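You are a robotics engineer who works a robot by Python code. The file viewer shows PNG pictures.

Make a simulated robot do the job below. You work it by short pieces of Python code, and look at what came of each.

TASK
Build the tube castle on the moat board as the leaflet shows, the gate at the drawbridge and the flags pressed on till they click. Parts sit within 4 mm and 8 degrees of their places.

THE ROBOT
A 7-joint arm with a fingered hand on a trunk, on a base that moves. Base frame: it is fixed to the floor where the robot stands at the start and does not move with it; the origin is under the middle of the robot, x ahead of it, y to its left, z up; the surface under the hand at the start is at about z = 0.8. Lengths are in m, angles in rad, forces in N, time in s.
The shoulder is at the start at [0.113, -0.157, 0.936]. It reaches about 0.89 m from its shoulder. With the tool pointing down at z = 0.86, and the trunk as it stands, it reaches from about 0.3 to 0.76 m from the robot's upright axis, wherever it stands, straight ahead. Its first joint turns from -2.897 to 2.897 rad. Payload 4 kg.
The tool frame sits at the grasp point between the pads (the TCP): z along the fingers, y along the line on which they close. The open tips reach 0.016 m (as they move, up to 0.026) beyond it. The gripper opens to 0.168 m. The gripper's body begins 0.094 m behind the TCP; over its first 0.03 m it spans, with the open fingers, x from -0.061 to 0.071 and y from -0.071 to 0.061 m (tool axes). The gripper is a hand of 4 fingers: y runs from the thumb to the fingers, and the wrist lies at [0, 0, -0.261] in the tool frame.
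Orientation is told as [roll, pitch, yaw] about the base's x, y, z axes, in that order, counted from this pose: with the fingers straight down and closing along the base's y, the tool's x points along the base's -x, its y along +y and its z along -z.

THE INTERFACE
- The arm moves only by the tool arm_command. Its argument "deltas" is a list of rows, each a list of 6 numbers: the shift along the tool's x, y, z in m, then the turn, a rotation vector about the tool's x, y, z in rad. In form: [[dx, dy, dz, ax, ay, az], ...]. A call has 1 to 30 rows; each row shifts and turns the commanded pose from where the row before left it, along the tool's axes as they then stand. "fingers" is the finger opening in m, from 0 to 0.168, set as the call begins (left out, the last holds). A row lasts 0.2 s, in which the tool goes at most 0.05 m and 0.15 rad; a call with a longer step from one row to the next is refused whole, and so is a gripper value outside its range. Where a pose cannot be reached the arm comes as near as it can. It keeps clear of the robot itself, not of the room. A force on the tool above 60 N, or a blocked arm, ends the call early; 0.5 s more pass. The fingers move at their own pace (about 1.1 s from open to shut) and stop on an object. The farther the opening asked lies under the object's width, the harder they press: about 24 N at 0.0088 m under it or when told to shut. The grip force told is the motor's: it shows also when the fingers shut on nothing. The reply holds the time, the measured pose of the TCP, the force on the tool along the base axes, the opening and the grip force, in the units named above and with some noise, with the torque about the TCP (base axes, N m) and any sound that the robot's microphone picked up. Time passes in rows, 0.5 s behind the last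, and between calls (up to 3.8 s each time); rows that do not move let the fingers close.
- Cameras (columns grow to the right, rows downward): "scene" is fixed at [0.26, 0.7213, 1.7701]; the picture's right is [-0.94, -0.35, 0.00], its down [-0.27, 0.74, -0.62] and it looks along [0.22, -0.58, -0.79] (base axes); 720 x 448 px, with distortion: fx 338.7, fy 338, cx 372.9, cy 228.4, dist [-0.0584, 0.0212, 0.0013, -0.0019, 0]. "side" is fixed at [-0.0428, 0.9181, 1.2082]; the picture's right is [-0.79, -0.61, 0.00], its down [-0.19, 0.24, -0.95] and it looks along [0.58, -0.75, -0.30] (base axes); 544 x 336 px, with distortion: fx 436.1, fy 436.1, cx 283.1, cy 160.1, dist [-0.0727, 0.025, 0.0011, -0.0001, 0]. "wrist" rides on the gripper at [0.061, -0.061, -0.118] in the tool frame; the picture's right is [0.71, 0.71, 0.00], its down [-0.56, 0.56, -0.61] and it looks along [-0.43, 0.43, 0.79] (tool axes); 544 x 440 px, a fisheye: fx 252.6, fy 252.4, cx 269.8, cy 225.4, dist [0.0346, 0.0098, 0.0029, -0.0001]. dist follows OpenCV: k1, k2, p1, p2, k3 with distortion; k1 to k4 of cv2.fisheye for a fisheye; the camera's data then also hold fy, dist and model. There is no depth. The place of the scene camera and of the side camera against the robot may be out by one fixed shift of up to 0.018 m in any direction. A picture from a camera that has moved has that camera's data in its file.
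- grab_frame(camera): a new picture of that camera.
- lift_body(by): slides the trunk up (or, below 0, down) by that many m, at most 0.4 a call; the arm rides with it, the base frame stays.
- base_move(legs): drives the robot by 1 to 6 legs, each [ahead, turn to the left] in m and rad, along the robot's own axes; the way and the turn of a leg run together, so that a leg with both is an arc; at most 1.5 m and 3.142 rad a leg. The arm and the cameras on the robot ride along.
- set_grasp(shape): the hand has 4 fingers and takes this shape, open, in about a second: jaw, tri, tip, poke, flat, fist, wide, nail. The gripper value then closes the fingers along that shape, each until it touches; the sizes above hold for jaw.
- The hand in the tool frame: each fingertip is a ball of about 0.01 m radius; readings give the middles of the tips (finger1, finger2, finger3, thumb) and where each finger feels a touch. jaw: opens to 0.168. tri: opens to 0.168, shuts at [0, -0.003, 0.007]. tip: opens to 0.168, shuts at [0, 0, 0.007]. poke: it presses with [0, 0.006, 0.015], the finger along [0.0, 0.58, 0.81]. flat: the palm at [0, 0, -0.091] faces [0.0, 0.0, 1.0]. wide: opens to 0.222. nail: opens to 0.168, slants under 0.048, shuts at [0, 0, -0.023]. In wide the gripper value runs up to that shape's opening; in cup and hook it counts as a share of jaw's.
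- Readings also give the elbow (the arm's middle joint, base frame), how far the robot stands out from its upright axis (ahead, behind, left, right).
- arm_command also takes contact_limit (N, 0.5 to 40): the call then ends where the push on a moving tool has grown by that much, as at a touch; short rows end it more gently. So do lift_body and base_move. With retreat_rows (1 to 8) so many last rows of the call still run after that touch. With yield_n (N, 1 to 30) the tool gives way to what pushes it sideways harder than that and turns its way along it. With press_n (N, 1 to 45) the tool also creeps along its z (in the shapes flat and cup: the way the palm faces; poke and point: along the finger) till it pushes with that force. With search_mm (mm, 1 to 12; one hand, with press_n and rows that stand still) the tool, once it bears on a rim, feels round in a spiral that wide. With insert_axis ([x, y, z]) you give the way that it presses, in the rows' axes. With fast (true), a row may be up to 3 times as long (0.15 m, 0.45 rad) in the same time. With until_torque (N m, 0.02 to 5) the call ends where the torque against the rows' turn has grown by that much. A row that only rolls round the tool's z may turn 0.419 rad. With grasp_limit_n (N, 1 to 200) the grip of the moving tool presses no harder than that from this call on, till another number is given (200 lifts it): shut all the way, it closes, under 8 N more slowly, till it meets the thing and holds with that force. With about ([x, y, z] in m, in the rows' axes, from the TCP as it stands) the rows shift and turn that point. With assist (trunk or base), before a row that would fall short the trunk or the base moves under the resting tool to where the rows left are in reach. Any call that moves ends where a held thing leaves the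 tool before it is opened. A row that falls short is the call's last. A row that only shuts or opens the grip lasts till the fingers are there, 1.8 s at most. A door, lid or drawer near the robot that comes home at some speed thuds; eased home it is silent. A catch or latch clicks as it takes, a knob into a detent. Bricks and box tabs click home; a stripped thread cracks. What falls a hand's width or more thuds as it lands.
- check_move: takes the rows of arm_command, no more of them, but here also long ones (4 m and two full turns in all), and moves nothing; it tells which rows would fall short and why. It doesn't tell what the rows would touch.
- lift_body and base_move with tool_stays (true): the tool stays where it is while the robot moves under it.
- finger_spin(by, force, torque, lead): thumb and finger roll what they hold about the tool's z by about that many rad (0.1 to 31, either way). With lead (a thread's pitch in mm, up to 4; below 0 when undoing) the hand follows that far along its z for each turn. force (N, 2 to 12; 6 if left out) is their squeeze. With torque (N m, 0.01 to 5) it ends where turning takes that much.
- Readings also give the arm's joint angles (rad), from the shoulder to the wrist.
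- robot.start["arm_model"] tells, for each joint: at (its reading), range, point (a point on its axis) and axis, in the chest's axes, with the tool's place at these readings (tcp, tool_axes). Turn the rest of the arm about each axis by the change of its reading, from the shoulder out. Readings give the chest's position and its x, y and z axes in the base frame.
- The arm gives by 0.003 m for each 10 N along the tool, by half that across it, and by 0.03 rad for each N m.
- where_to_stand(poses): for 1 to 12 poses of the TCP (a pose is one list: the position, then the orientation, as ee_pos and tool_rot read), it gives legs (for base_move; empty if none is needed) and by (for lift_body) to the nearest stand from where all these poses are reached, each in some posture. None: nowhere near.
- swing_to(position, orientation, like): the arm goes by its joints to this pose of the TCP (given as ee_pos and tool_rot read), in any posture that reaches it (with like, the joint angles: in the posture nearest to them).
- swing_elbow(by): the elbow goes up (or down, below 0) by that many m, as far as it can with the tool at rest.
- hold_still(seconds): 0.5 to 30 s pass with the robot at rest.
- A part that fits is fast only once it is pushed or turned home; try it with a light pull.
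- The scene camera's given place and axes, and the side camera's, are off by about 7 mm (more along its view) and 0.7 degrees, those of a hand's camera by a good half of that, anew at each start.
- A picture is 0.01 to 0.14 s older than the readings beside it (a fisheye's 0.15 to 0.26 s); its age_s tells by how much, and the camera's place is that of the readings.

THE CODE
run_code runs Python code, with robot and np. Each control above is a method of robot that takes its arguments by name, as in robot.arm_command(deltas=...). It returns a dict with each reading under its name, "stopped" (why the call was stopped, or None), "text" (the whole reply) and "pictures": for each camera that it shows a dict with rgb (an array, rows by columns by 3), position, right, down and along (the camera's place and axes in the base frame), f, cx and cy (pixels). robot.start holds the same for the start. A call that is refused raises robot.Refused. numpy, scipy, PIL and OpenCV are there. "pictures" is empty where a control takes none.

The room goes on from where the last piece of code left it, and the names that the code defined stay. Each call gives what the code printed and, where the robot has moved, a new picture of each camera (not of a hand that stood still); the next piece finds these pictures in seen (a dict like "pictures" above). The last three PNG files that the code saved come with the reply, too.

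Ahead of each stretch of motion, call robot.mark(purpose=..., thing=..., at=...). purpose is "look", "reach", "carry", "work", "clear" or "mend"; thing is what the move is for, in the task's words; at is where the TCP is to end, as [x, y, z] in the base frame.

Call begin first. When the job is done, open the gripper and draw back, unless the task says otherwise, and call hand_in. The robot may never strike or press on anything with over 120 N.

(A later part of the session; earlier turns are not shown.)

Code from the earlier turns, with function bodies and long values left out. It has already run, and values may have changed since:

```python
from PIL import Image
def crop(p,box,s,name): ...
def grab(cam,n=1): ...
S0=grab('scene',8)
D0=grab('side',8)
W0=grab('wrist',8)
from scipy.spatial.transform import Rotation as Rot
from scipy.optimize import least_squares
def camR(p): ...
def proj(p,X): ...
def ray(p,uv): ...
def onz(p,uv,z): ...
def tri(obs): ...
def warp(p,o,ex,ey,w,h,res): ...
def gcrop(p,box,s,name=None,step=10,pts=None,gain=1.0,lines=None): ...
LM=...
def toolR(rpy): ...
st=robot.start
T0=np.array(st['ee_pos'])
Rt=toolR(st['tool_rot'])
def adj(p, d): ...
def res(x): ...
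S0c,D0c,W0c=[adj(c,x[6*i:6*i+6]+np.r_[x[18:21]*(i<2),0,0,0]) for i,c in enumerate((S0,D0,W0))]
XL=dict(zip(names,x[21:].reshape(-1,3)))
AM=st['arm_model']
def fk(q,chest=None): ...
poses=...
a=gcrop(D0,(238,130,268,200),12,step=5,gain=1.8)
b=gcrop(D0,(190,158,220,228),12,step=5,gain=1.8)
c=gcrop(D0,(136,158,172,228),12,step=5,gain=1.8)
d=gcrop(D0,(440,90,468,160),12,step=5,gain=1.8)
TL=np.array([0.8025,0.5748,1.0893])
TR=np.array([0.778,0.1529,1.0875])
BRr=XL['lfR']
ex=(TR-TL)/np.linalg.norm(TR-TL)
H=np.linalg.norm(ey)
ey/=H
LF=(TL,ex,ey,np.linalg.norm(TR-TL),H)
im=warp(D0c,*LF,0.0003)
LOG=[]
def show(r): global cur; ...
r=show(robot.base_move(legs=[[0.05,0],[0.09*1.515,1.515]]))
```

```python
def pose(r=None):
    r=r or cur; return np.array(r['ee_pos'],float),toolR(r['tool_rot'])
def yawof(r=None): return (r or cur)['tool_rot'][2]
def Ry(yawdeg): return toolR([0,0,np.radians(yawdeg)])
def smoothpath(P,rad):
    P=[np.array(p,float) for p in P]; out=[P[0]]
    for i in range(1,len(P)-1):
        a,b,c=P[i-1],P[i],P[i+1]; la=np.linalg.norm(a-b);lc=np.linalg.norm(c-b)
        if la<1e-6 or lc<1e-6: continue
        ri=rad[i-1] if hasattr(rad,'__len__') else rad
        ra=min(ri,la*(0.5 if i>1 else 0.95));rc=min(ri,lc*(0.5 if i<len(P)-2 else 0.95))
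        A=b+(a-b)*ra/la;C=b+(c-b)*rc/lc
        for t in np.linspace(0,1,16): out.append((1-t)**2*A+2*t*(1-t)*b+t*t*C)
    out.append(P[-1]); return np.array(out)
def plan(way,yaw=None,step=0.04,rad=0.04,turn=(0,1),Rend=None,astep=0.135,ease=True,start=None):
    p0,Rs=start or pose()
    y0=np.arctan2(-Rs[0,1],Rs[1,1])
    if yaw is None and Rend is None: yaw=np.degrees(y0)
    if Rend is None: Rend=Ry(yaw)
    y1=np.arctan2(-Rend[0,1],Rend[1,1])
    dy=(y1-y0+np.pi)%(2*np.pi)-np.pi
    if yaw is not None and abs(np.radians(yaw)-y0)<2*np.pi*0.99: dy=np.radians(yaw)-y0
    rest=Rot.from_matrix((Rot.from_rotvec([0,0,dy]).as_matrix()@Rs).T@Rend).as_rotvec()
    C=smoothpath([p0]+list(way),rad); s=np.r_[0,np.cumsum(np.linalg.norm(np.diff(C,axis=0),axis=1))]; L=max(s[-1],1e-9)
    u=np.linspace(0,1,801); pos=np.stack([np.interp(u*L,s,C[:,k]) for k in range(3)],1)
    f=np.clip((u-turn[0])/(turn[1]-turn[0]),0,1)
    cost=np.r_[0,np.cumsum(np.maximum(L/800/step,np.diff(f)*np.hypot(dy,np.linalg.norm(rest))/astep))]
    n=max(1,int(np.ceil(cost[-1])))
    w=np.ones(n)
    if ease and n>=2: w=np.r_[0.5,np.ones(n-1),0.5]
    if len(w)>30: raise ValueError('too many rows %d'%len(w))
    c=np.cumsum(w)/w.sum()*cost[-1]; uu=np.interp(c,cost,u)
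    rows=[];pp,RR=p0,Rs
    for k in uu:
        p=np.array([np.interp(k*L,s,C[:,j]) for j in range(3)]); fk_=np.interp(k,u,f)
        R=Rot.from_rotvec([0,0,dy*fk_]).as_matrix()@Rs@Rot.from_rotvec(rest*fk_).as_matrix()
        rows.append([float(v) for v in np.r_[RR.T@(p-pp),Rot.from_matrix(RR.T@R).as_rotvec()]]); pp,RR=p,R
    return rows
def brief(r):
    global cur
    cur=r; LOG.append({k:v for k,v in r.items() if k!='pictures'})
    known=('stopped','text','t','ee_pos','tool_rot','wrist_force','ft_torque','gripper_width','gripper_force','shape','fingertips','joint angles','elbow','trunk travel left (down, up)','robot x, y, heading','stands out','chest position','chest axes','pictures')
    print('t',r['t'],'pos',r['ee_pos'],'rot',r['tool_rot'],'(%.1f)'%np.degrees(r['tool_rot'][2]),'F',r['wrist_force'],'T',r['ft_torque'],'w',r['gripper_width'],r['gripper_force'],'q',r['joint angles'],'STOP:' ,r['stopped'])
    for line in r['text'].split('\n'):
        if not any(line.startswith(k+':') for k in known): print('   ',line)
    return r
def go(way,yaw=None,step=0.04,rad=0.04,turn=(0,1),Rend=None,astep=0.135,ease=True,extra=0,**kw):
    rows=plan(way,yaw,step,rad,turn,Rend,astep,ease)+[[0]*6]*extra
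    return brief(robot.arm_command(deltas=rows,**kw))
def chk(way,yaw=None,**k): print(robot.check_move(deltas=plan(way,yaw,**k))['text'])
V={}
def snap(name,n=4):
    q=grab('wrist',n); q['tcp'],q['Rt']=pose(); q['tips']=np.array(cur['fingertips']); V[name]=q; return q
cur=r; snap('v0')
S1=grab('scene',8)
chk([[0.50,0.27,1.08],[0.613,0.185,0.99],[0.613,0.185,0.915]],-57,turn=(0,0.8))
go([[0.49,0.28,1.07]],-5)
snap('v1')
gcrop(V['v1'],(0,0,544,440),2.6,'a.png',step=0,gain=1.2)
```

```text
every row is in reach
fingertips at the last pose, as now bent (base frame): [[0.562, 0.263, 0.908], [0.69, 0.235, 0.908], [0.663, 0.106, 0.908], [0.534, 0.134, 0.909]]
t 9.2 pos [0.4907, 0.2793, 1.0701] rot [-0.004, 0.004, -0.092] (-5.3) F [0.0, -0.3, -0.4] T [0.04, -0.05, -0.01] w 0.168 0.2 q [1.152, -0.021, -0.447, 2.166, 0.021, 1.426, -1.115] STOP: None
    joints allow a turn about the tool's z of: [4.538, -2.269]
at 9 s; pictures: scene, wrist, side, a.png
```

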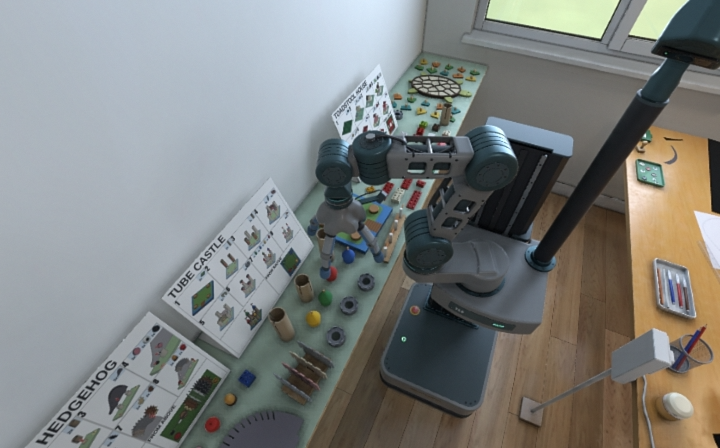

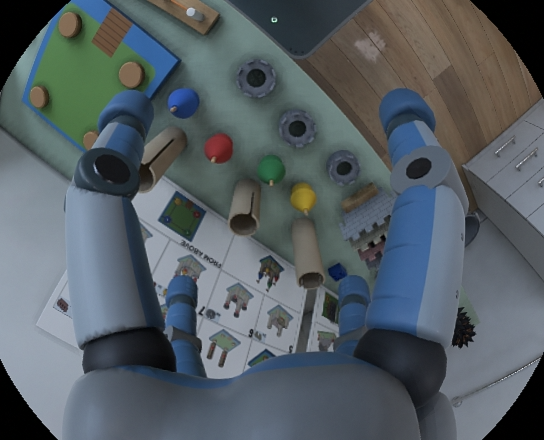

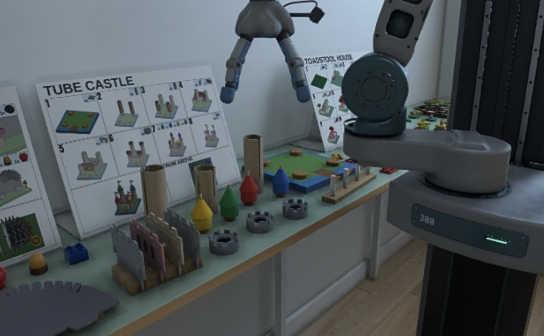

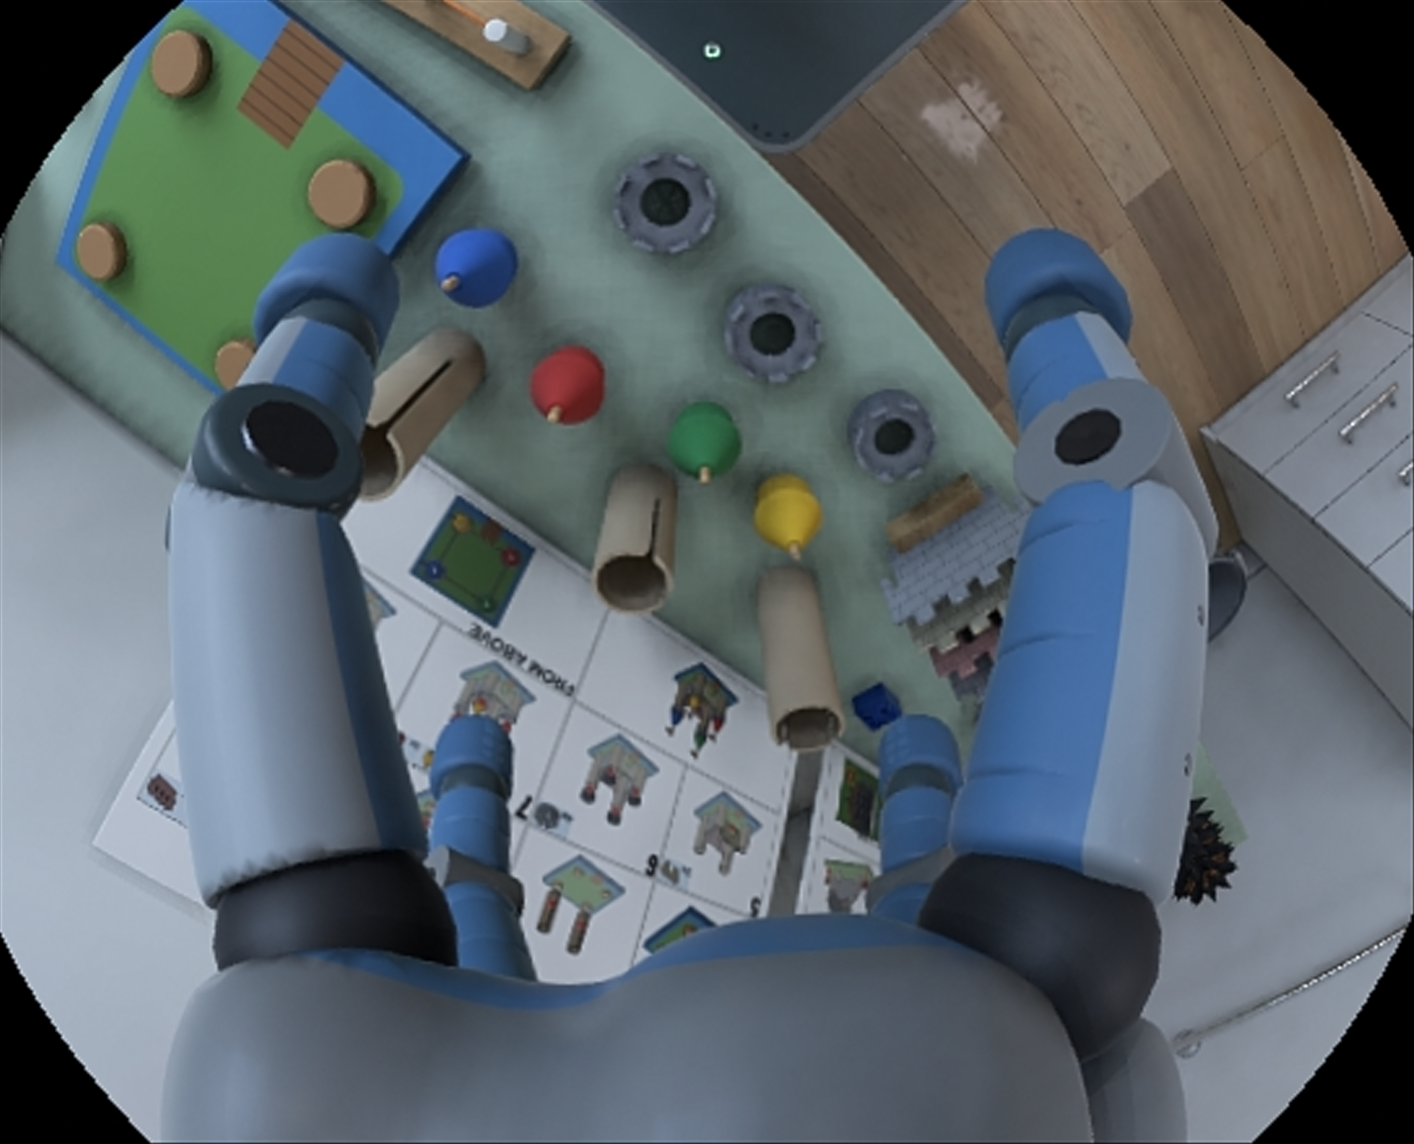

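```python
go([[0.60,0.195,1.02],[0.613,0.185,0.975]],-57,fingers=0.10)
snap('v2')
gcrop(V['v2'],(0,0,544,440),2.6,'a.png',step=0,gain=1.2)
print(cur['fingertips'])
```

```text
t 11.2 pos [0.6124, 0.1855, 0.9745] rot [0.001, -0.001, -0.989] (-56.7) F [0.0, 0.4, -0.6] T [0.02, -0.04, 0.03] w 0.0994 0.1 q [1.269, 0.246, 0.026, 2.065, 0.002, 1.049, -0.579] STOP: None
    joints allow a turn about the tool's z of: [3.84, -2.618]
[[0.0584, 0.0, 0.0074], [-0.0001, 0.0589, 0.0066], [-0.0599, 0.0001, 0.0067], [-0.0002, -0.0587, 0.0071]]
at 11 s; pictures: scene, wrist, side, a.png
```

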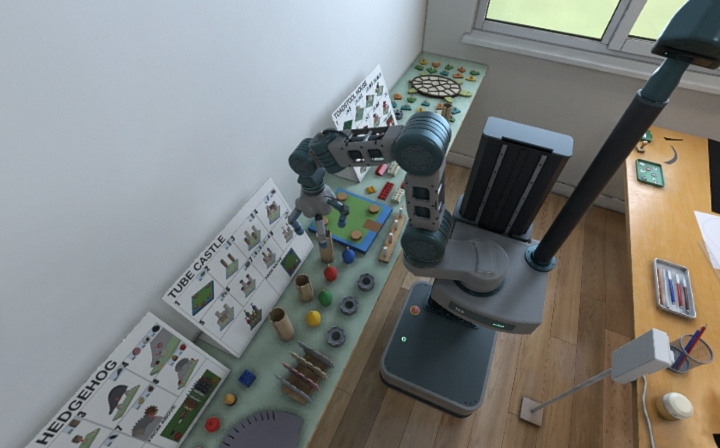

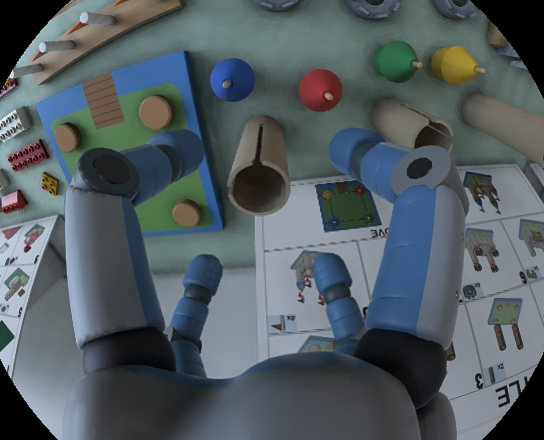

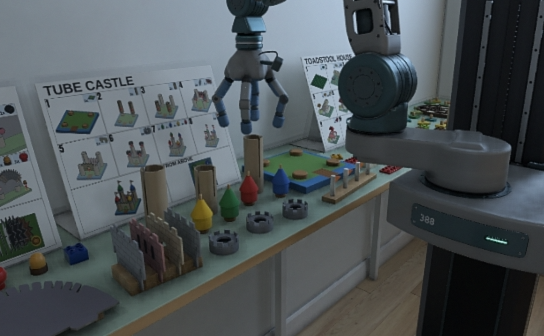

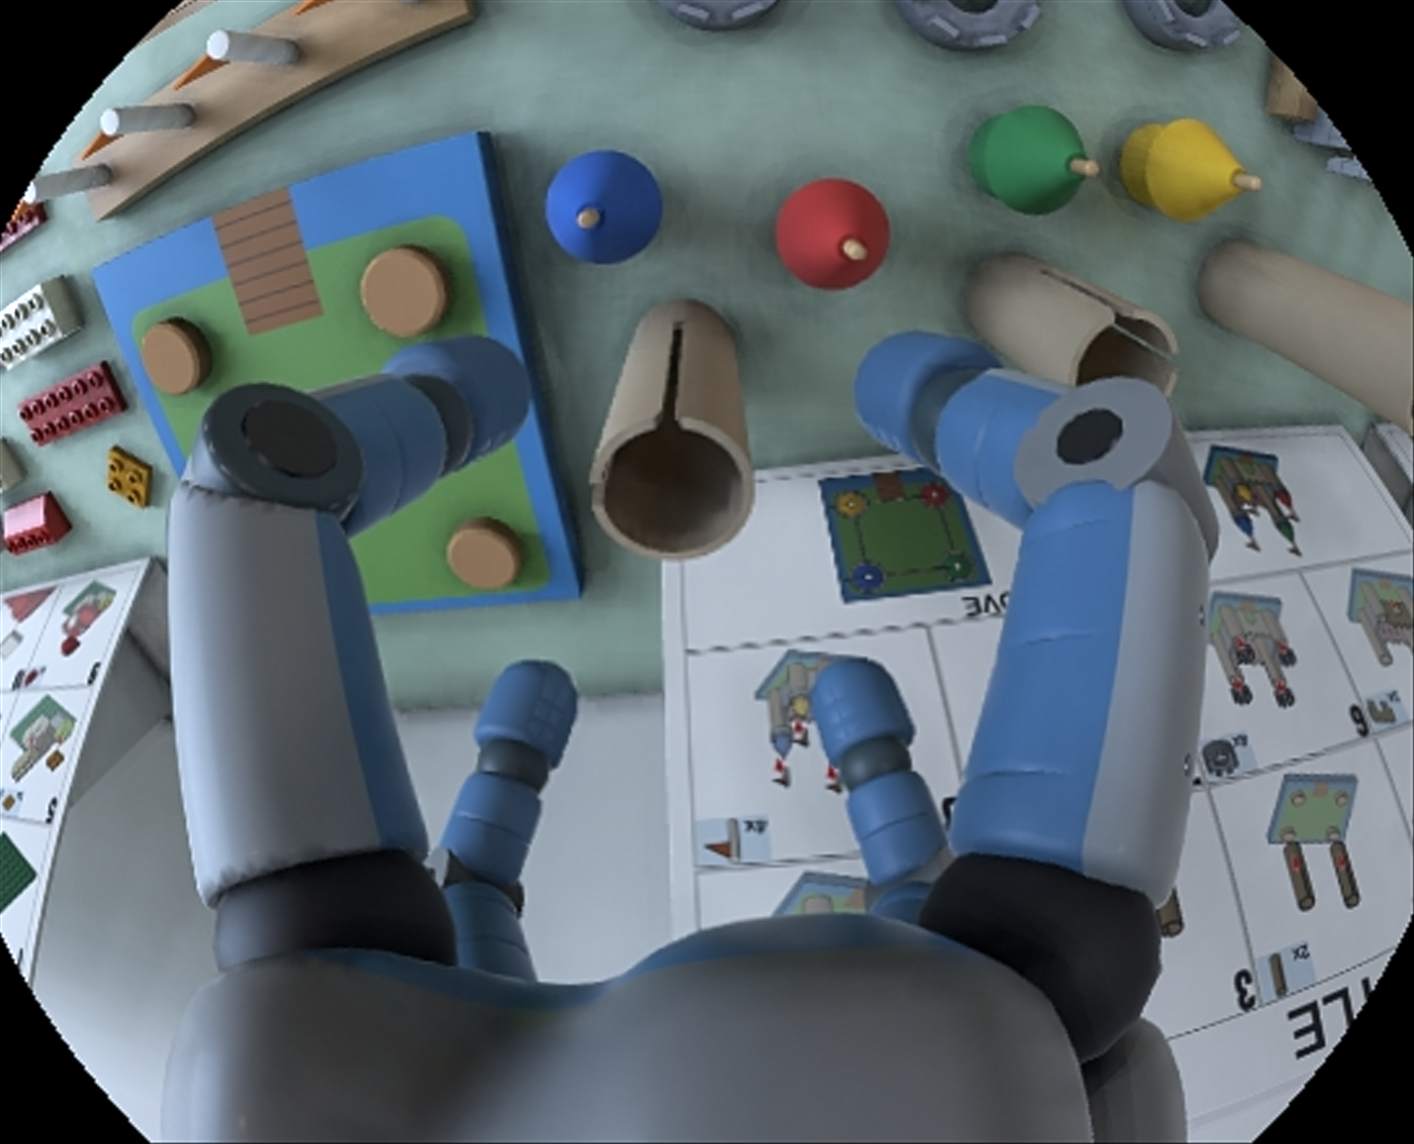

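```python
W0['tcp'],W0['Rt']=T0,Rt; V['s']=W0
for k,q in V.items():
    print(k,q['Rt'].T@(q['position']-q['tcp']),Rot.from_matrix((camR(q)@q['Rt'])@(camR(W0)@W0['Rt']).T).as_rotvec())
gcrop(V['v2'],(0,0,300,240),4.6,'a.png',gain=1.3)
gcrop(V['v2'],(280,0,544,240),5,'b.png',gain=1.3)
gcrop(V['v1'],(10,0,380,300),4,'c.png',gain=1.3)
```

```text
v0 [ 0.0603 -0.0607 -0.1193] [-0.0009 -0.0009 -0.0011]
v1 [ 0.0634 -0.0617 -0.1168] [0.0001 0.001  0.0019]
v2 [ 0.0613 -0.0618 -0.1183] [-0.0002  0.      0.001 ]
s [ 0.0654 -0.0607 -0.1178] [0. 0. 0.]
at 11 s; pictures: a.png, b.png, c.png
```

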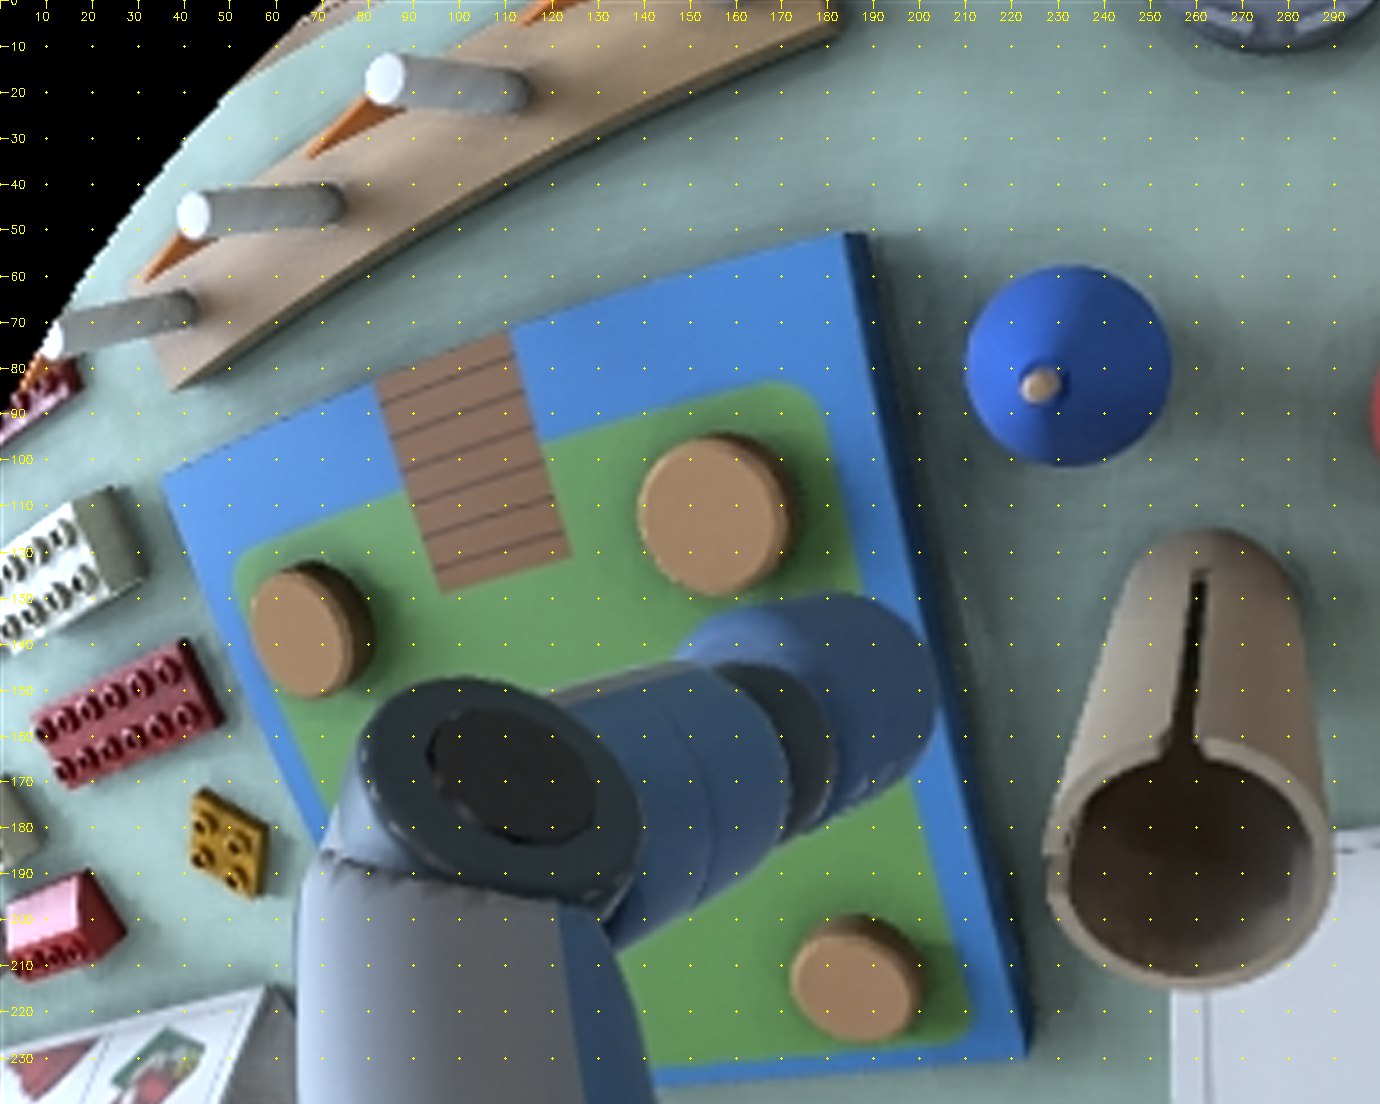

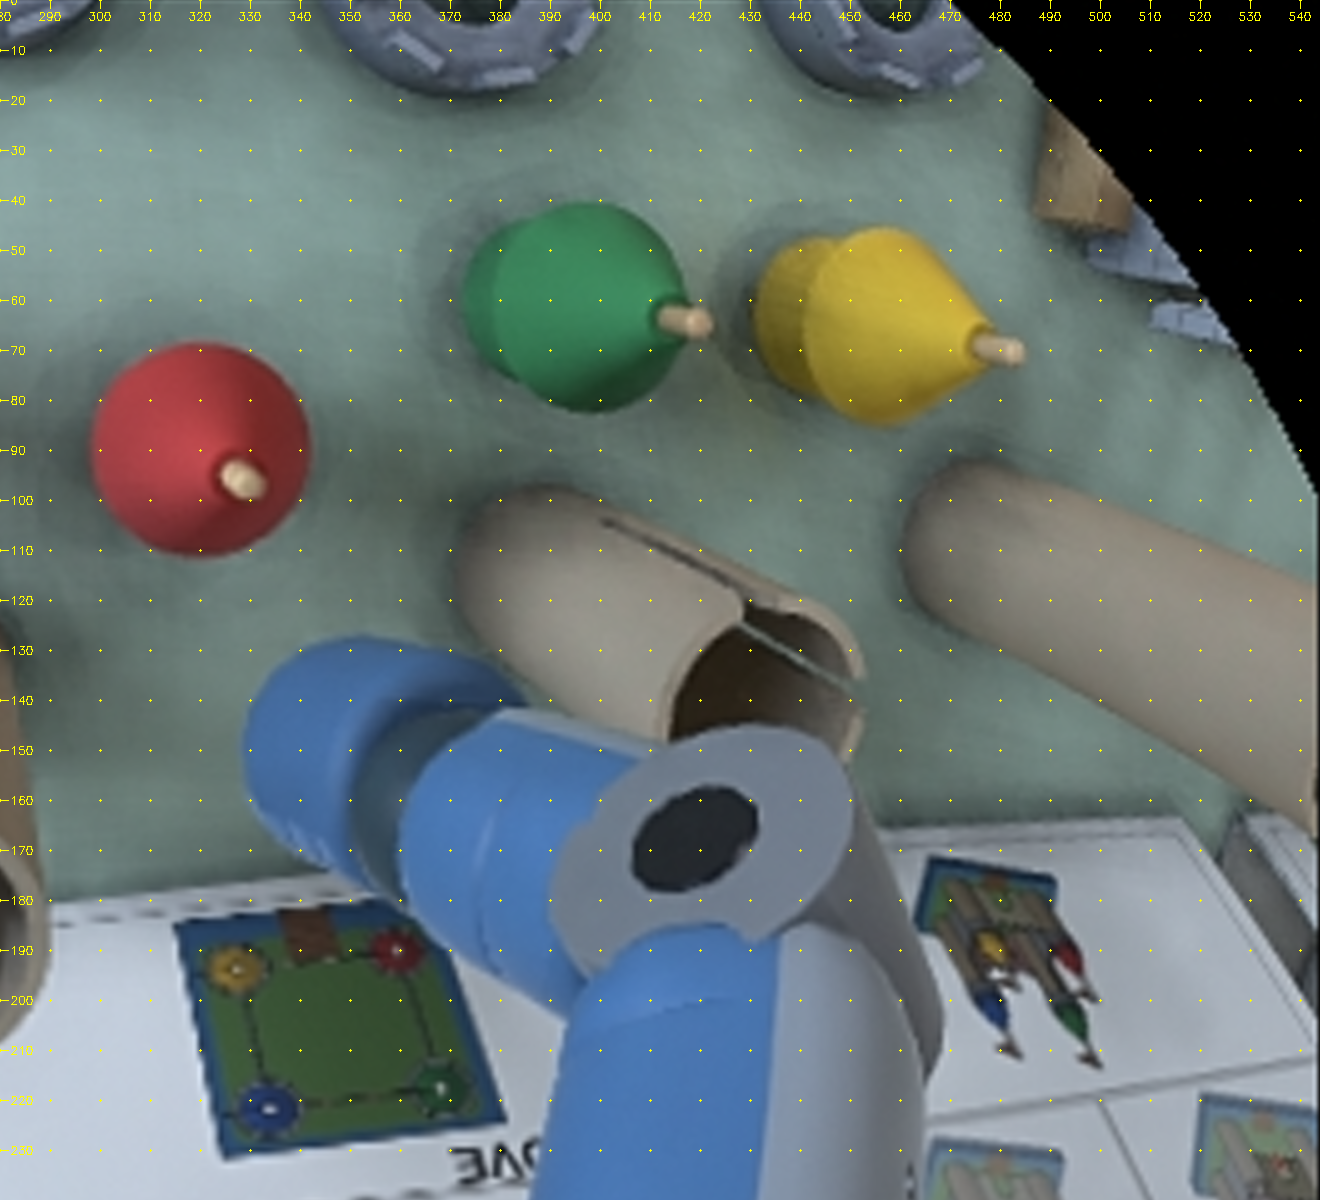

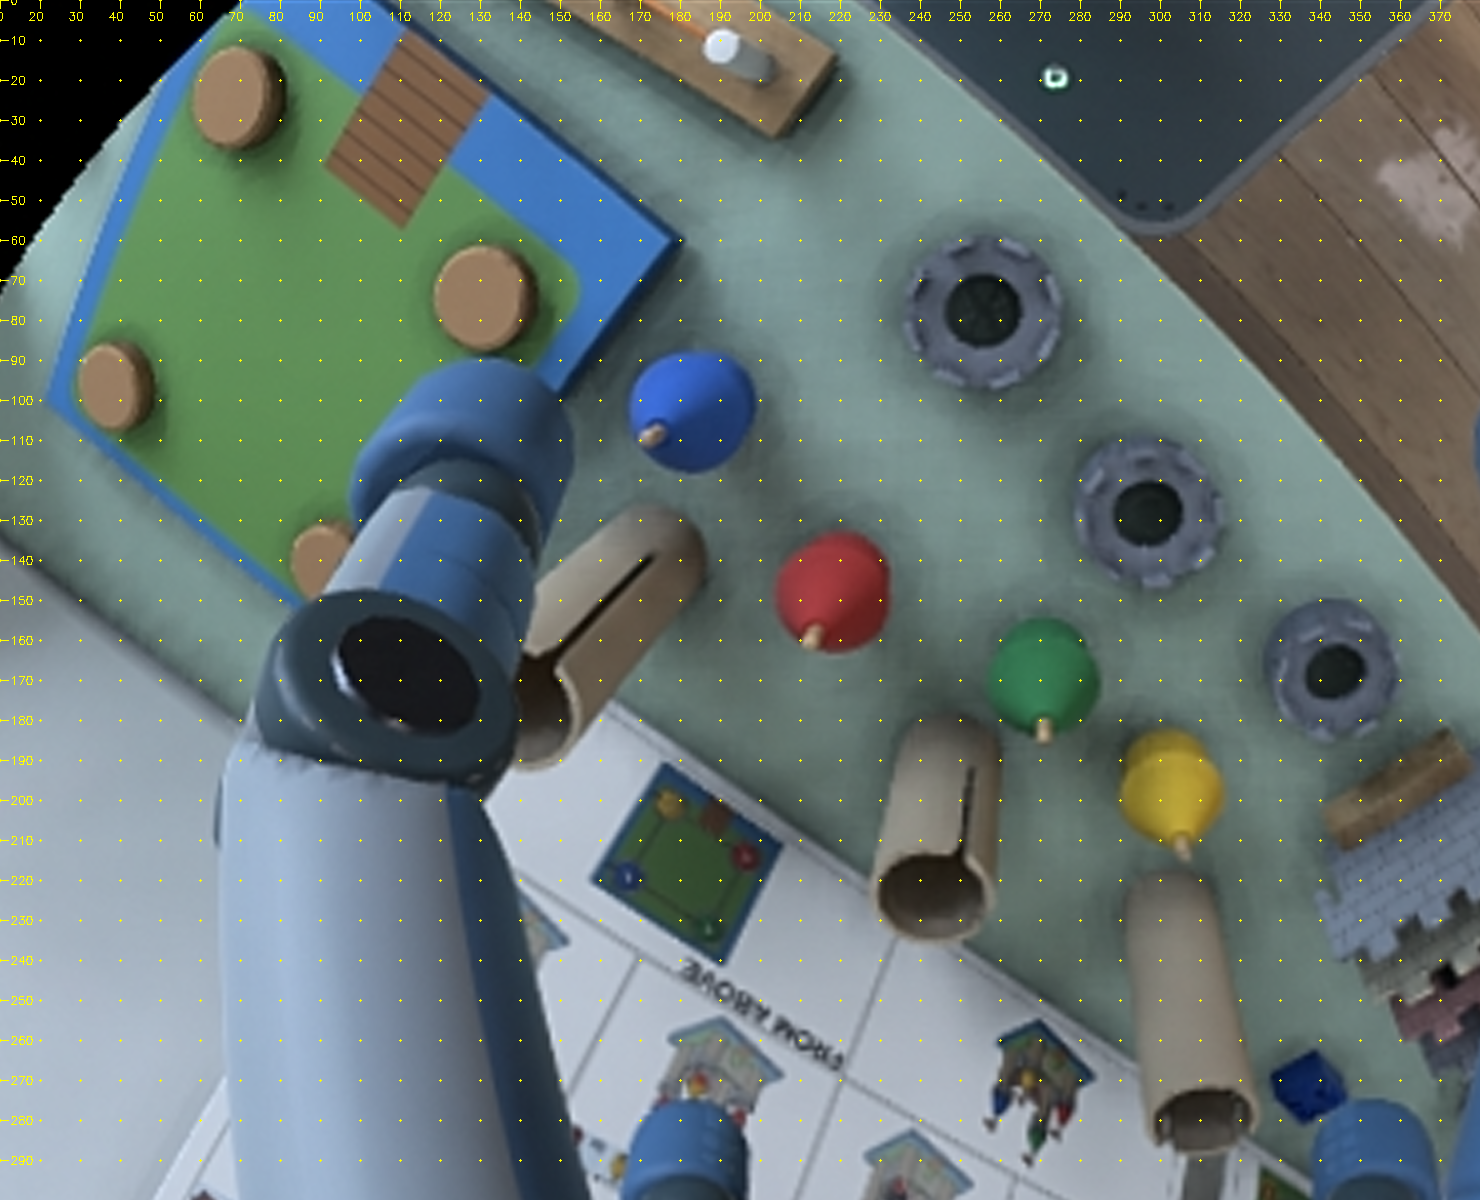

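```python
OBS={'S':{},'D':{},'s':{},'v1':{},'v2':{}}
for k,v in LM.items():
    if k in('tA','tB','tC','r4','fsFL','lfR'): continue
    for c,u in zip(('S','D','s'),v):
        if u: OBS[c][k]=u
OBS['S'].update(dFR=(381.5,223.8),dFL=(376.5,231.8),dBR=(367.7,218.3),dBL=(362,226.3))
OBS['s'].update(dFR=(271.8,223.5),dFL=(286.2,237.6),dBR=(246.4,239.5),dBL=(262,252.9))
OBS['v1'].update(cFL=(178.5,59.5),cBR=(21.8,100.5),dFR=(112,6.5),dFL=(132.5,24),dBR=(91,41.2),dBL=(110.5,57.5),pFR=(67.5,24.7),pFL=(130.2,74.5),pBR=(37.3,97),f4=(190.2,11.5),blue=(172,109.5),red=(212.5,160.2),green=(271,183.8),yellow=(306.5,213.7),r1=(255.5,77.7),r2=(297,128),r3=(343.8,167.8),aFR=(175.8,190.5),aBR=(157.3,220),aBL=(190.3,241.5))
OBS['v2'].update(cFL=(183.7,50.7),cFR=(35.2,104.1),cBL=(223.3,229.8),dFR=(81.3,82.6),dFL=(110.7,72),dBR=(95.9,129.1),dBL=(124.3,120.7),pFL=(154.8,112.2),pFR=(65.4,138),pBL=(185,214.3),blue=(225.4,83.9),f3=(83.7,17.2),f2=(42,47),red=(329.4,96.6),green=(420.2,64.4),yellow=(483.2,70.4),aFR=(314.6,185.2),aBR=(324.6,232),aBL=(381.4,224.2))
MP0=np.array([0.061,-0.061,-0.118]); 
MR0=Rot.from_matrix(np.array([camR(q)@q['Rt'] for q in V.values()])).mean().as_matrix()
def wcam(q,m,d=np.zeros(6)):
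    c=dict(q); Rd=Rot.from_rotvec(d[3:]).as_matrix(); Rt_=Rd@q['Rt']
    c['position']=q['tcp']+d[:3]+Rt_@(MP0+m[:3]); M=MR0@Rot.from_rotvec(m[3:6]).as_matrix().T@Rt_.T
    c['right'],c['down'],c['along']=M; c['tcpc']=q['tcp']+d[:3]; c['Rtc']=Rt_; return c
GROUPS=[['pFR','pFL','pBR','pBL'],['cFR','cFL','cBR','cBL','dFR','dFL','dBR','dBL'],['f1','f2','f3','f4'],['blue','red','green','yellow'],['r1','r2','r3']]
def BA(sp=0.001,sr=0.0012,verbose=True):
    global MOUNT,XL,SC,DC,CAM
    views=[k for k in OBS if k not in 'SD']
    cnt={}
    for o in OBS.values():
        for k in o: cnt[k]=cnt.get(k,0)+1
    names=[k for k in cnt if cnt[k]>=2]; idx={k:i for i,k in enumerate(names)}
    def cams(x):
        C={'S':adj(S0,x[6:12]+np.r_[x[18:21],0,0,0]),'D':adj(D0,x[12:18]+np.r_[x[18:21],0,0,0])}
        for i,k in enumerate(views): C[k]=wcam(V[k],x[:6],x[21+6*i:27+6*i])
        return C
    n0=21+6*len(views); x=np.zeros(n0); C=cams(x)
    X0=np.array([tri([(C[c],o[k]) for c,o in OBS.items() if k in o])[0] for k in names])
    ob={c:([idx[k] for k in o if k in idx],np.array([o[k] for k in o if k in idx],float)) for c,o in OBS.items()}
    def res(x):
        C=cams(x);X=x[n0:].reshape(-1,3);r=[]
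        for c,(ii,uv) in ob.items():
            if len(ii): r.append(((proj(C[c],X[ii])-uv)/0.35).ravel())
        r+= [x[:3]/.003,x[3:6]/.006,x[6:9]/.006,x[9:12]/.009,x[12:15]/.006,x[15:18]/.009,x[18:21]/.01]
        for i in range(len(views)): r+=[x[21+6*i:24+6*i]/sp,x[24+6*i:27+6*i]/sr]
        for g in GROUPS:
            z=X[[idx[k] for k in g if k in idx],2]; r.append((z-z.mean())/.0003)
        return np.concatenate(r)
    s=least_squares(res,np.r_[x,X0.ravel()],loss='soft_l1',x_scale=0.001); x=s.x
    cov=np.linalg.inv(s.jac.T@s.jac); sd=np.sqrt(np.diag(cov))
    MOUNT=x[:6];CAM=cams(x);SC,DC=CAM['S'],CAM['D'];XL.update(dict(zip(names,x[n0:].reshape(-1,3))))
    if verbose:
        print('cost',s.cost,'mount',MOUNT,'sd',sd[:6])
        for i,k in enumerate(views): print(k,x[21+6*i:27+6*i],'given-fit',V[k]['position']-CAM[k]['position'])
        for k in names: print(k,XL[k],np.round(sd[n0+3*idx[k]:n0+3*idx[k]+3]*1000,1),' '.join('%s%s'%(c,np.round(proj(CAM[c],XL[k])[0]-o[k],1)) for c,o in OBS.items() if k in o))
BA(sp=0.002)
```

```text
cost 32.24722158400958 mount [ 0.0025  0.0003 -0.0005  0.0009  0.0028  0.0001] sd [0.0027 0.0021 0.003  0.0021 0.0023 0.0036]
s [-0.0006 -0.0002  0.0004  0.0001 -0.      0.    ] given-fit [-0.0013  0.0002 -0.0011]
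v1 [ 0.0002 -0.0007 -0.0005  0.     -0.      0.0001] given-fit [-0.0002 -0.0004 -0.0012]
v2 [ 0.0005  0.0011  0.0003 -0.      0.0002 -0.0001] given-fit [-0.0003 -0.0036 -0.0006]
pFR [ 0.5371 -0.0577  0.833 ] [2.6 2.4 3.8] S[ 0. -0.] D[0.1 0.7] s[-0.1  0.4] v1[ 0.3 -0.1] v2[-0.2  0.2]
pFL [0.5512 0.0769 0.8329] [2.6 2.4 3.8] S[0.1 0.2] D[0.1 0.1] s[0.2 0.3] v1[ 0. -0.] v2[-0.1  0.2]
pBR [ 0.6715 -0.0723  0.833 ] [2.7 2.5 3.8] S[ 0.  -0.1] D[0.2 0.2] s[-0.2  0.3] v1[ 0.1 -0. ]
pBL [0.6849 0.0619 0.8331] [2.7 2.5 3.8] S[ 0.2 -0.1] s[-0.1 -0.4] v2[0.3 0. ]
cFR [ 0.4766 -0.0931  0.8224] [2.7 2.4 3.8] S[ 0.  -0.1] s[0.1 0.2] v2[-0.2  0. ]
cFL [0.4991 0.1248 0.8223] [2.6 2.4 3.8] S[0.2 0.3] D[ 0.  -0.1] s[0.2 0.6] v1[-0.9  0.5] v2[-0.2 -0.3]
cBR [ 0.7047 -0.1179  0.8225] [2.8 2.6 3.8] S[0.  0.7] s[0.  0.1] v1[-0.3 -0.1]
cBL [0.7276 0.0996 0.8225] [2.8 2.5 3.8] S[-0.1 -0.4] D[-0.1 -0. ] s[0. 0.] v2[-0.  -0.1]
f1 [ 0.4371 -0.0652  0.8623] [2.7 2.4 3.6] S[-0.1  0.1] D[ 0.1 -0.2] s[0. 0.]
f2 [ 0.4357 -0.0062  0.8623] [2.7 2.4 3.6] S[ 0. -0.] D[-0.1 -0.3] s[-0.2 -0.1] v2[ 0.1 -0.1]
f3 [0.4345 0.0538 0.8624] [2.7 2.4 3.6] S[ 0.1 -0.1] D[-0.   0.1] s[-0.1 -0. ] v2[ 0.  -0.1]
f4 [0.4332 0.1141 0.8623] [2.7 2.4 3.6] S[0.1 0. ] D[0.  0.1] s[-0.   0.2] v1[-0. -0.]
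blue [0.5413 0.1679 0.8823] [2.6 2.5 3.6] S[-0.1  0. ] D[ 0.1 -0.1] s[ 0.3 -0.2] v1[ 0. -0.] v2[0.  0.1]
red [0.5678 0.248  0.8822] [2.7 2.7 3.6] S[0.3 0.4] D[-0.  -0.2] s[ 0.1 -0.1] v1[-0.1 -0. ] v2[0.  0.1]
green [0.5465 0.331  0.8822] [2.8 2.9 3.6] S[-0.1  0.1] D[ 0.1 -0.2] v1[0.3 0.2] v2[-0.2  0. ]
yellow [0.5506 0.4026 0.8823] [2.9 3.2 3.6] S[-0.3 -0.4] D[-0.2  0.1] v1[-0.  -0.3] v2[ 0.1 -0.1]
r1 [0.4559 0.2277 0.8202] [2.8 2.7 3.8] S[ 0.1 -0. ] D[-0.4  0.2] v1[-0.  -0.1]
r2 [0.4745 0.3208 0.8201] [2.8 2.9 3.8] S[ 0.1 -0. ] D[-0.1 -0.2] v1[ 0. -0.]
r3 [0.4723 0.423  0.8202] [3.  3.3 3.8] S[ 0.1 -0.2] D[0.2 0.2] v1[0.  0.3]
rackFL [0.4779 0.6147 0.8043] [3.6 4.1 4.2] S[ 0.1 -0.1] D[-0.1  0. ]
rackBLt [0.5466 0.6041 0.8247] [3.6 4.1 4.1] S[-0.2  0.1] D[ 0.1 -0. ]
gpBL [ 0.5098 -0.3678  0.8036] [3.2 3.4 4.3] S[-0.2 -0.2] D[-0.2 -0.1] s[ 0.1 -0.2]
dFR [ 0.4851 -0.0058  0.8226] [2.6 2.4 3.8] S[0.5 0. ] s[ 0.  -0.5] v1[-0.1  0.6] v2[ 0.1 -0.1]
dFL [0.4904 0.0372 0.8225] [2.6 2.3 3.8] S[-0.1  0.6] s[0.1 0.2] v1[-0.1 -0.2] v2[-0.   0.1]
dBR [ 0.5441 -0.0128  0.8226] [2.6 2.4 3.8] S[-0.5 -0.4] s[-0.1 -0.6] v1[-0.   0.1] v2[ 0.1 -0.3]
dBL [0.5488 0.0309 0.8227] [2.6 2.4 3.8] S[-0.4  0.1] s[-0.3 -0.5] v1[ 0.3 -0.2] v2[0.1 0.1]
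aFR [0.6854 0.2312 0.8189] [4.7 2.7 7.3] v1[-0.  -0.1] v2[0. 0.]
aBR [0.7049 0.2301 0.8869] [6.7 2.7 7.9] v1[-0.   0.2] v2[-0.1 -0.1]
aBL [0.7047 0.2931 0.8903] [4.5 3.2 5.3] v1[ 0.  -0.2] v2[0.  0.1]
at 11 s; pictures: none, as the robot has not moved
```

```python
BA(sp=0.0005,verbose=False); print(MOUNT)
for k in ('pFR','pFL','pBR','pBL','cFL','rackFL','blue','f1'): print(k,XL[k])
from scipy.ndimage import map_coordinates, gaussian_filter
def circ(c,r,ang,R=np.eye(3)):
    a=np.radians(np.asarray(ang,float)); return np.array(c)+r*np.stack([np.cos(a),np.sin(a),0*a],1)@R.T
def edges(p,uv,nrm,w=2.0,sign=0):
    im=p['f32'] if 'f32' in p else p['rgb'].astype(np.float32)
    t=np.arange(-w-0.5,w+0.5001,0.1); P=uv[:,None,:]+nrm[:,None,:]*t[None,:,None]
    tan=np.stack([-nrm[:,1],nrm[:,0]],1)[:,None,:]
    prof=np.mean([np.stack([map_coordinates(im[...,c],[(P+o*tan)[...,1],(P+o*tan)[...,0]],order=3,mode='nearest') for c in range(3)],-1) for o in(-.6,0,.6)],0)
    d=prof[:,10:]-prof[:,:-10]; g=np.linalg.norm(d,axis=2)
    if sign: g=g*(np.sign(d.sum(2))==sign)
    i=g.argmax(1); ok=(i>0)&(i<g.shape[1]-1)
    return uv+nrm*t[5:-5][i][:,None],g.max(1),ok
def circ_edges(p,c,r,ang,w=2.0,sign=0,R=np.eye(3)):
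    ang=np.asarray(ang,float)
    uv=proj(p,circ(c,r,ang,R));t=proj(p,circ(c,r,ang+0.5,R))-uv;t/=np.linalg.norm(t,axis=1)[:,None]
    n=np.stack([t[:,1],-t[:,0]],1);o=proj(p,circ(c,r*1.02,ang,R))-uv;n*=np.sign((n*o).sum(1))[:,None]
    e,g,ok=edges(p,uv,n,w,sign); return e[ok&(g>4)]
def fitcirc(p,c,r,ang,w=2.0,sign=0,free='xyr',it=3):
    c=np.array(c,float)
    for i in range(it):
        e=circ_edges(p,c,r,ang,w if i==0 else min(w,1.5),sign); rs=ray(p,e)
        def unpack(x):
            d=dict(x=c[0],y=c[1],z=c[2],r=r); d.update(zip(free,x)); return np.array([d['x'],d['y'],d['z']]),d['r']
        def f(x):
            cc,rr=unpack(x); X=p['position']+rs*((cc[2]-p['position'][2])/rs[:,2])[:,None]
            return (np.linalg.norm((X-cc)[:,:2],axis=1)-rr)*1000
        s=least_squares(f,[dict(x=c[0],y=c[1],z=c[2],r=r)[k] for k in free],loss='soft_l1',f_scale=0.2,x_scale=0.001); c,r=unpack(s.x)
    return c,r,float(np.median(np.abs(s.fun))),e
C2=CAM['v2']
ztab=XL['rackFL'][2];print(ztab)
# tube A top from the rim, for several heights, and the foot
for z in(0.932,0.936,0.940):
    c0=onz(C2,(259.5,188),z); o=fitcirc(C2,c0,0.0215,np.r_[-85:100:5],sign=0); i=fitcirc(C2,c0,0.0185,np.r_[-85:150:5,195:245:5],sign=1); print(z,o[:3],i[:3])
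print('foot',fitcirc(C2,[0.612,0.182,0.803],0.0215,np.r_[100:240:5],w=3,free='xy')[:3])
for k in('pFL','pBL','pFR'): print(k,fitcirc(C2,XL[k],0.0165,np.r_[0:360:8],sign=-1)[:3])
gcrop(C2,(215,105,305,225),10,'a.png',gain=1.4,pts=np.vstack([o[3],i[3]]),step=5)
gcrop(C2,(130,85,185,140),16,'b.png',gain=1.4,step=5)
```

```text
[ 0.0046 -0.0003 -0.0005  0.0004  0.0032 -0.0014]
pFR [ 0.5354 -0.0575  0.8324]
pFL [0.5494 0.0773 0.8324]
pBR [ 0.6699 -0.0719  0.8324]
pBL [0.6832 0.0625 0.8325]
cFL [0.4971 0.1251 0.8217]
rackFL [0.4751 0.6158 0.8038]
blue [0.5394 0.1684 0.8818]
f1 [ 0.4353 -0.0652  0.8618]
0.803778593059972
0.932 (array([0.6126, 0.1822, 0.932 ]), np.float64(0.022047080808439503), 0.18849334070467072) (array([0.6111, 0.1815, 0.932 ]), np.float64(0.01834889789229911), 0.3124804878560129)
0.936 (array([0.6106, 0.1829, 0.936 ]), np.float64(0.021517657526662338), 0.2099852196534406) (array([0.6114, 0.1811, 0.936 ]), np.float64(0.019730313665282103), 0.07625222646583107)
0.94 (array([0.6096, 0.1836, 0.94  ]), np.float64(0.02056262687625944), 0.3051365275517949) (array([0.6092, 0.1817, 0.94  ]), np.float64(0.019225415095245002), 0.0773657103621643)
foot (array([0.6093, 0.1815, 0.803 ]), 0.0215, 0.1283555228632667)
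pFL (array([0.5496, 0.0769, 0.8324]), np.float64(0.01892530916452978), 0.1117112848400166)
pBL (array([0.6842, 0.0612, 0.8325]), np.float64(0.01825174933855843), 0.2828104268439886)
pFR (array([ 0.5353, -0.058 ,  0.8324]), np.float64(0.018768450622243037), 0.555353221235592)
at 11 s; pictures: a.png, b.png
```

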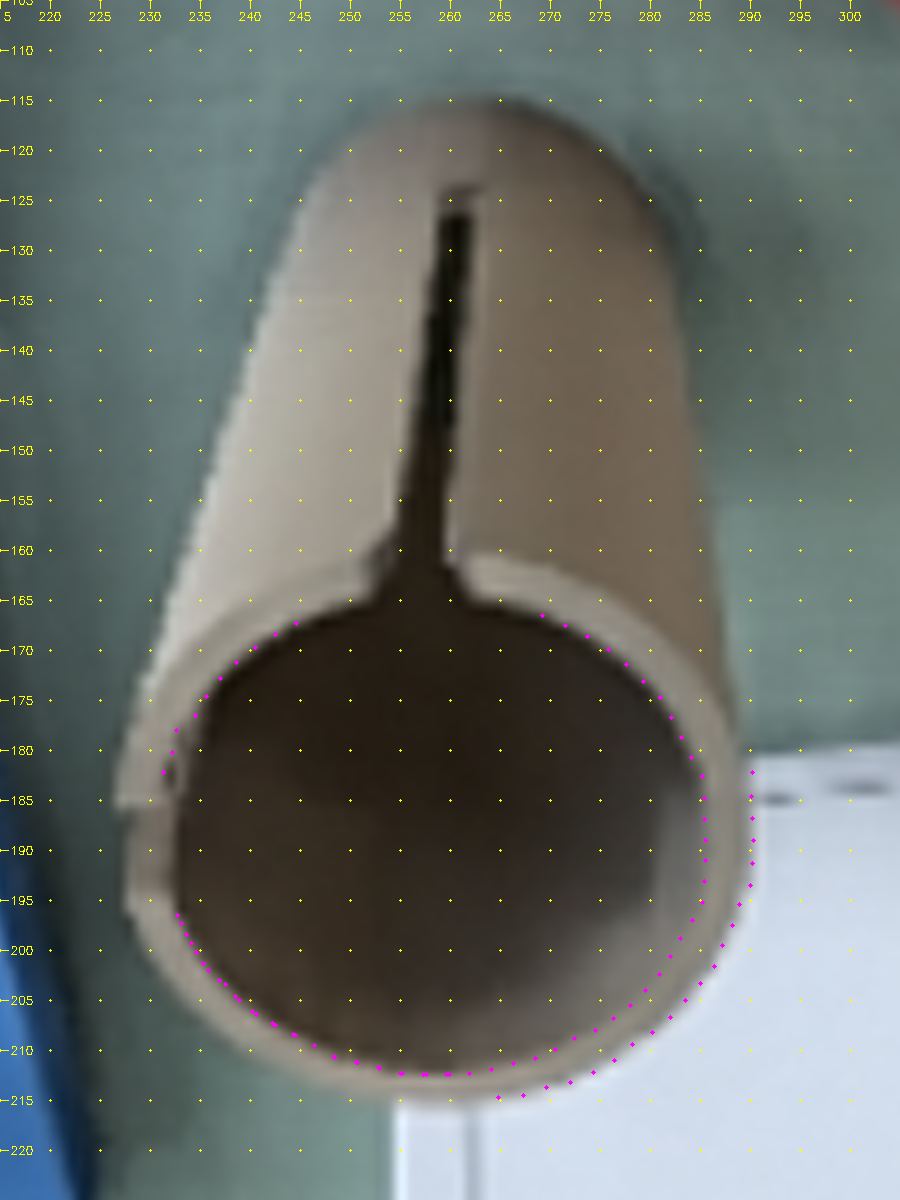

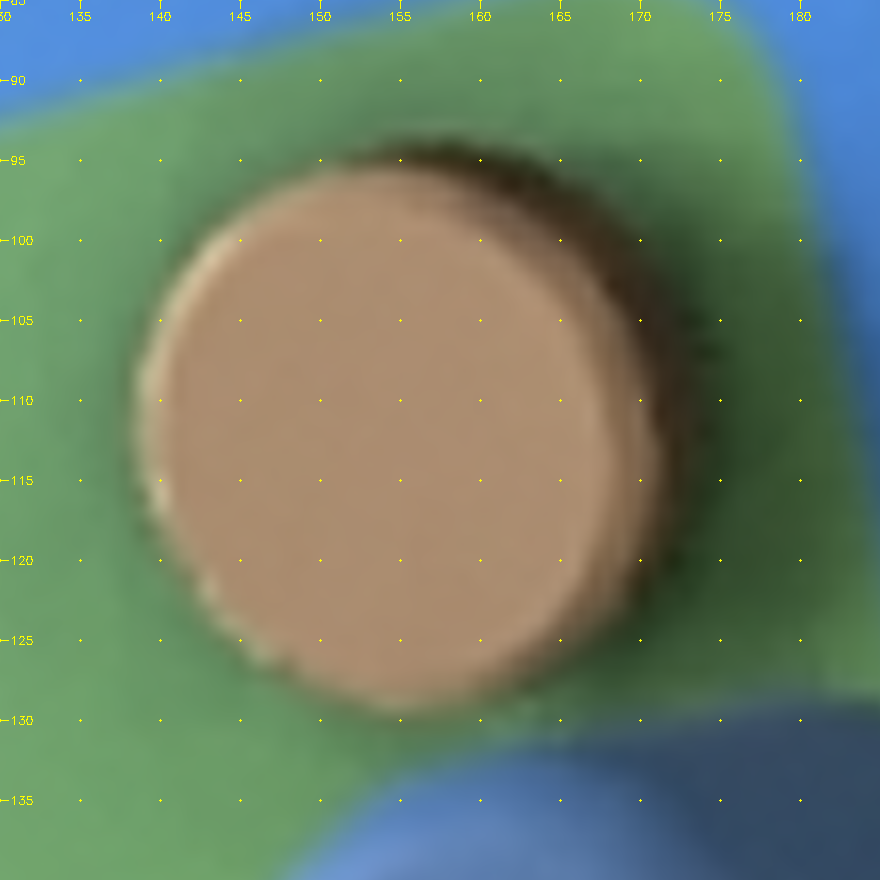

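```python
def az(v): return float(np.degrees(np.arctan2(v[1],v[0]))%360)
cA=np.array([0.6093,0.1817,0.940])
for u in [(252.3,162.7),(261.9,163),(229.5,185.7),(230,194.5)]: X=onz(C2,u,0.940); print(az(X-cA),np.linalg.norm(X-cA))
print('slit bottom',[ (z,onz(C2,(260.7,123.7),z)-cA) for z in (0.835,0.84,0.845)])
go([[0.6093,0.1817,0.955],[0.6093,0.1817,0.925]],-53,fingers=0.066,step=0.02)
snap('v3')
r=brief(robot.arm_command(deltas=[[0]*6],fingers=0.03,grasp_limit_n=10)); print(r['fingertips'])
snap('v4')
gcrop(V['v4'],(140,60,400,340),4,'a.png',gain=1.3)
```

```text
177.7711824720705 0.020864572871821526
160.31896423591198 0.020520919694847366
248.44641646838684 0.02017000155369426
268.65647518477454 0.02045311098244857
slit bottom [(0.835, array([-0.0188,  0.0028, -0.105 ])), (0.84, array([-0.02  ,  0.0032, -0.1   ])), (0.845, array([-0.0213,  0.0037, -0.095 ]))]
t 12.5 pos [0.6106, 0.1824, 0.9254] rot [0.0, -0.001, -0.931] (-53.3) F [0.7, -0.4, 0.7] T [0.04, 0.04, 0.03] w 0.0656 0.0 q [1.279, 0.244, 0.106, 2.164, 0.0, 0.871, -0.646] STOP: None
    joints allow a turn about the tool's z of: [3.84, -2.618]
t 13.6 pos [0.6106, 0.1825, 0.9254] rot [0.0, -0.001, -0.931] (-53.3) F [-0.3, -0.3, -0.1] T [0.0, 0.03, 0.04] w 0.0435 10.5 q [1.278, 0.244, 0.106, 2.164, 0.0, 0.871, -0.646] STOP: None
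    mean force: [-0.08, 0.14, 0.16]
    touch: [[0.0221, 0.0008, 0.0051], [0.0005, 0.0224, 0.0062], [-0.0222, 0.0011, 0.0065], [0.0013, -0.0222, 0.0054]]
    joints allow a turn about the tool's z of: [3.84, -2.618]
[[0.0286, 0.0002, 0.0059], [0.0005, 0.0289, 0.0059], [-0.0294, 0.0006, 0.0056], [0.0003, -0.0283, 0.0055]]
at 14 s; pictures: scene, wrist, side, a.png
```

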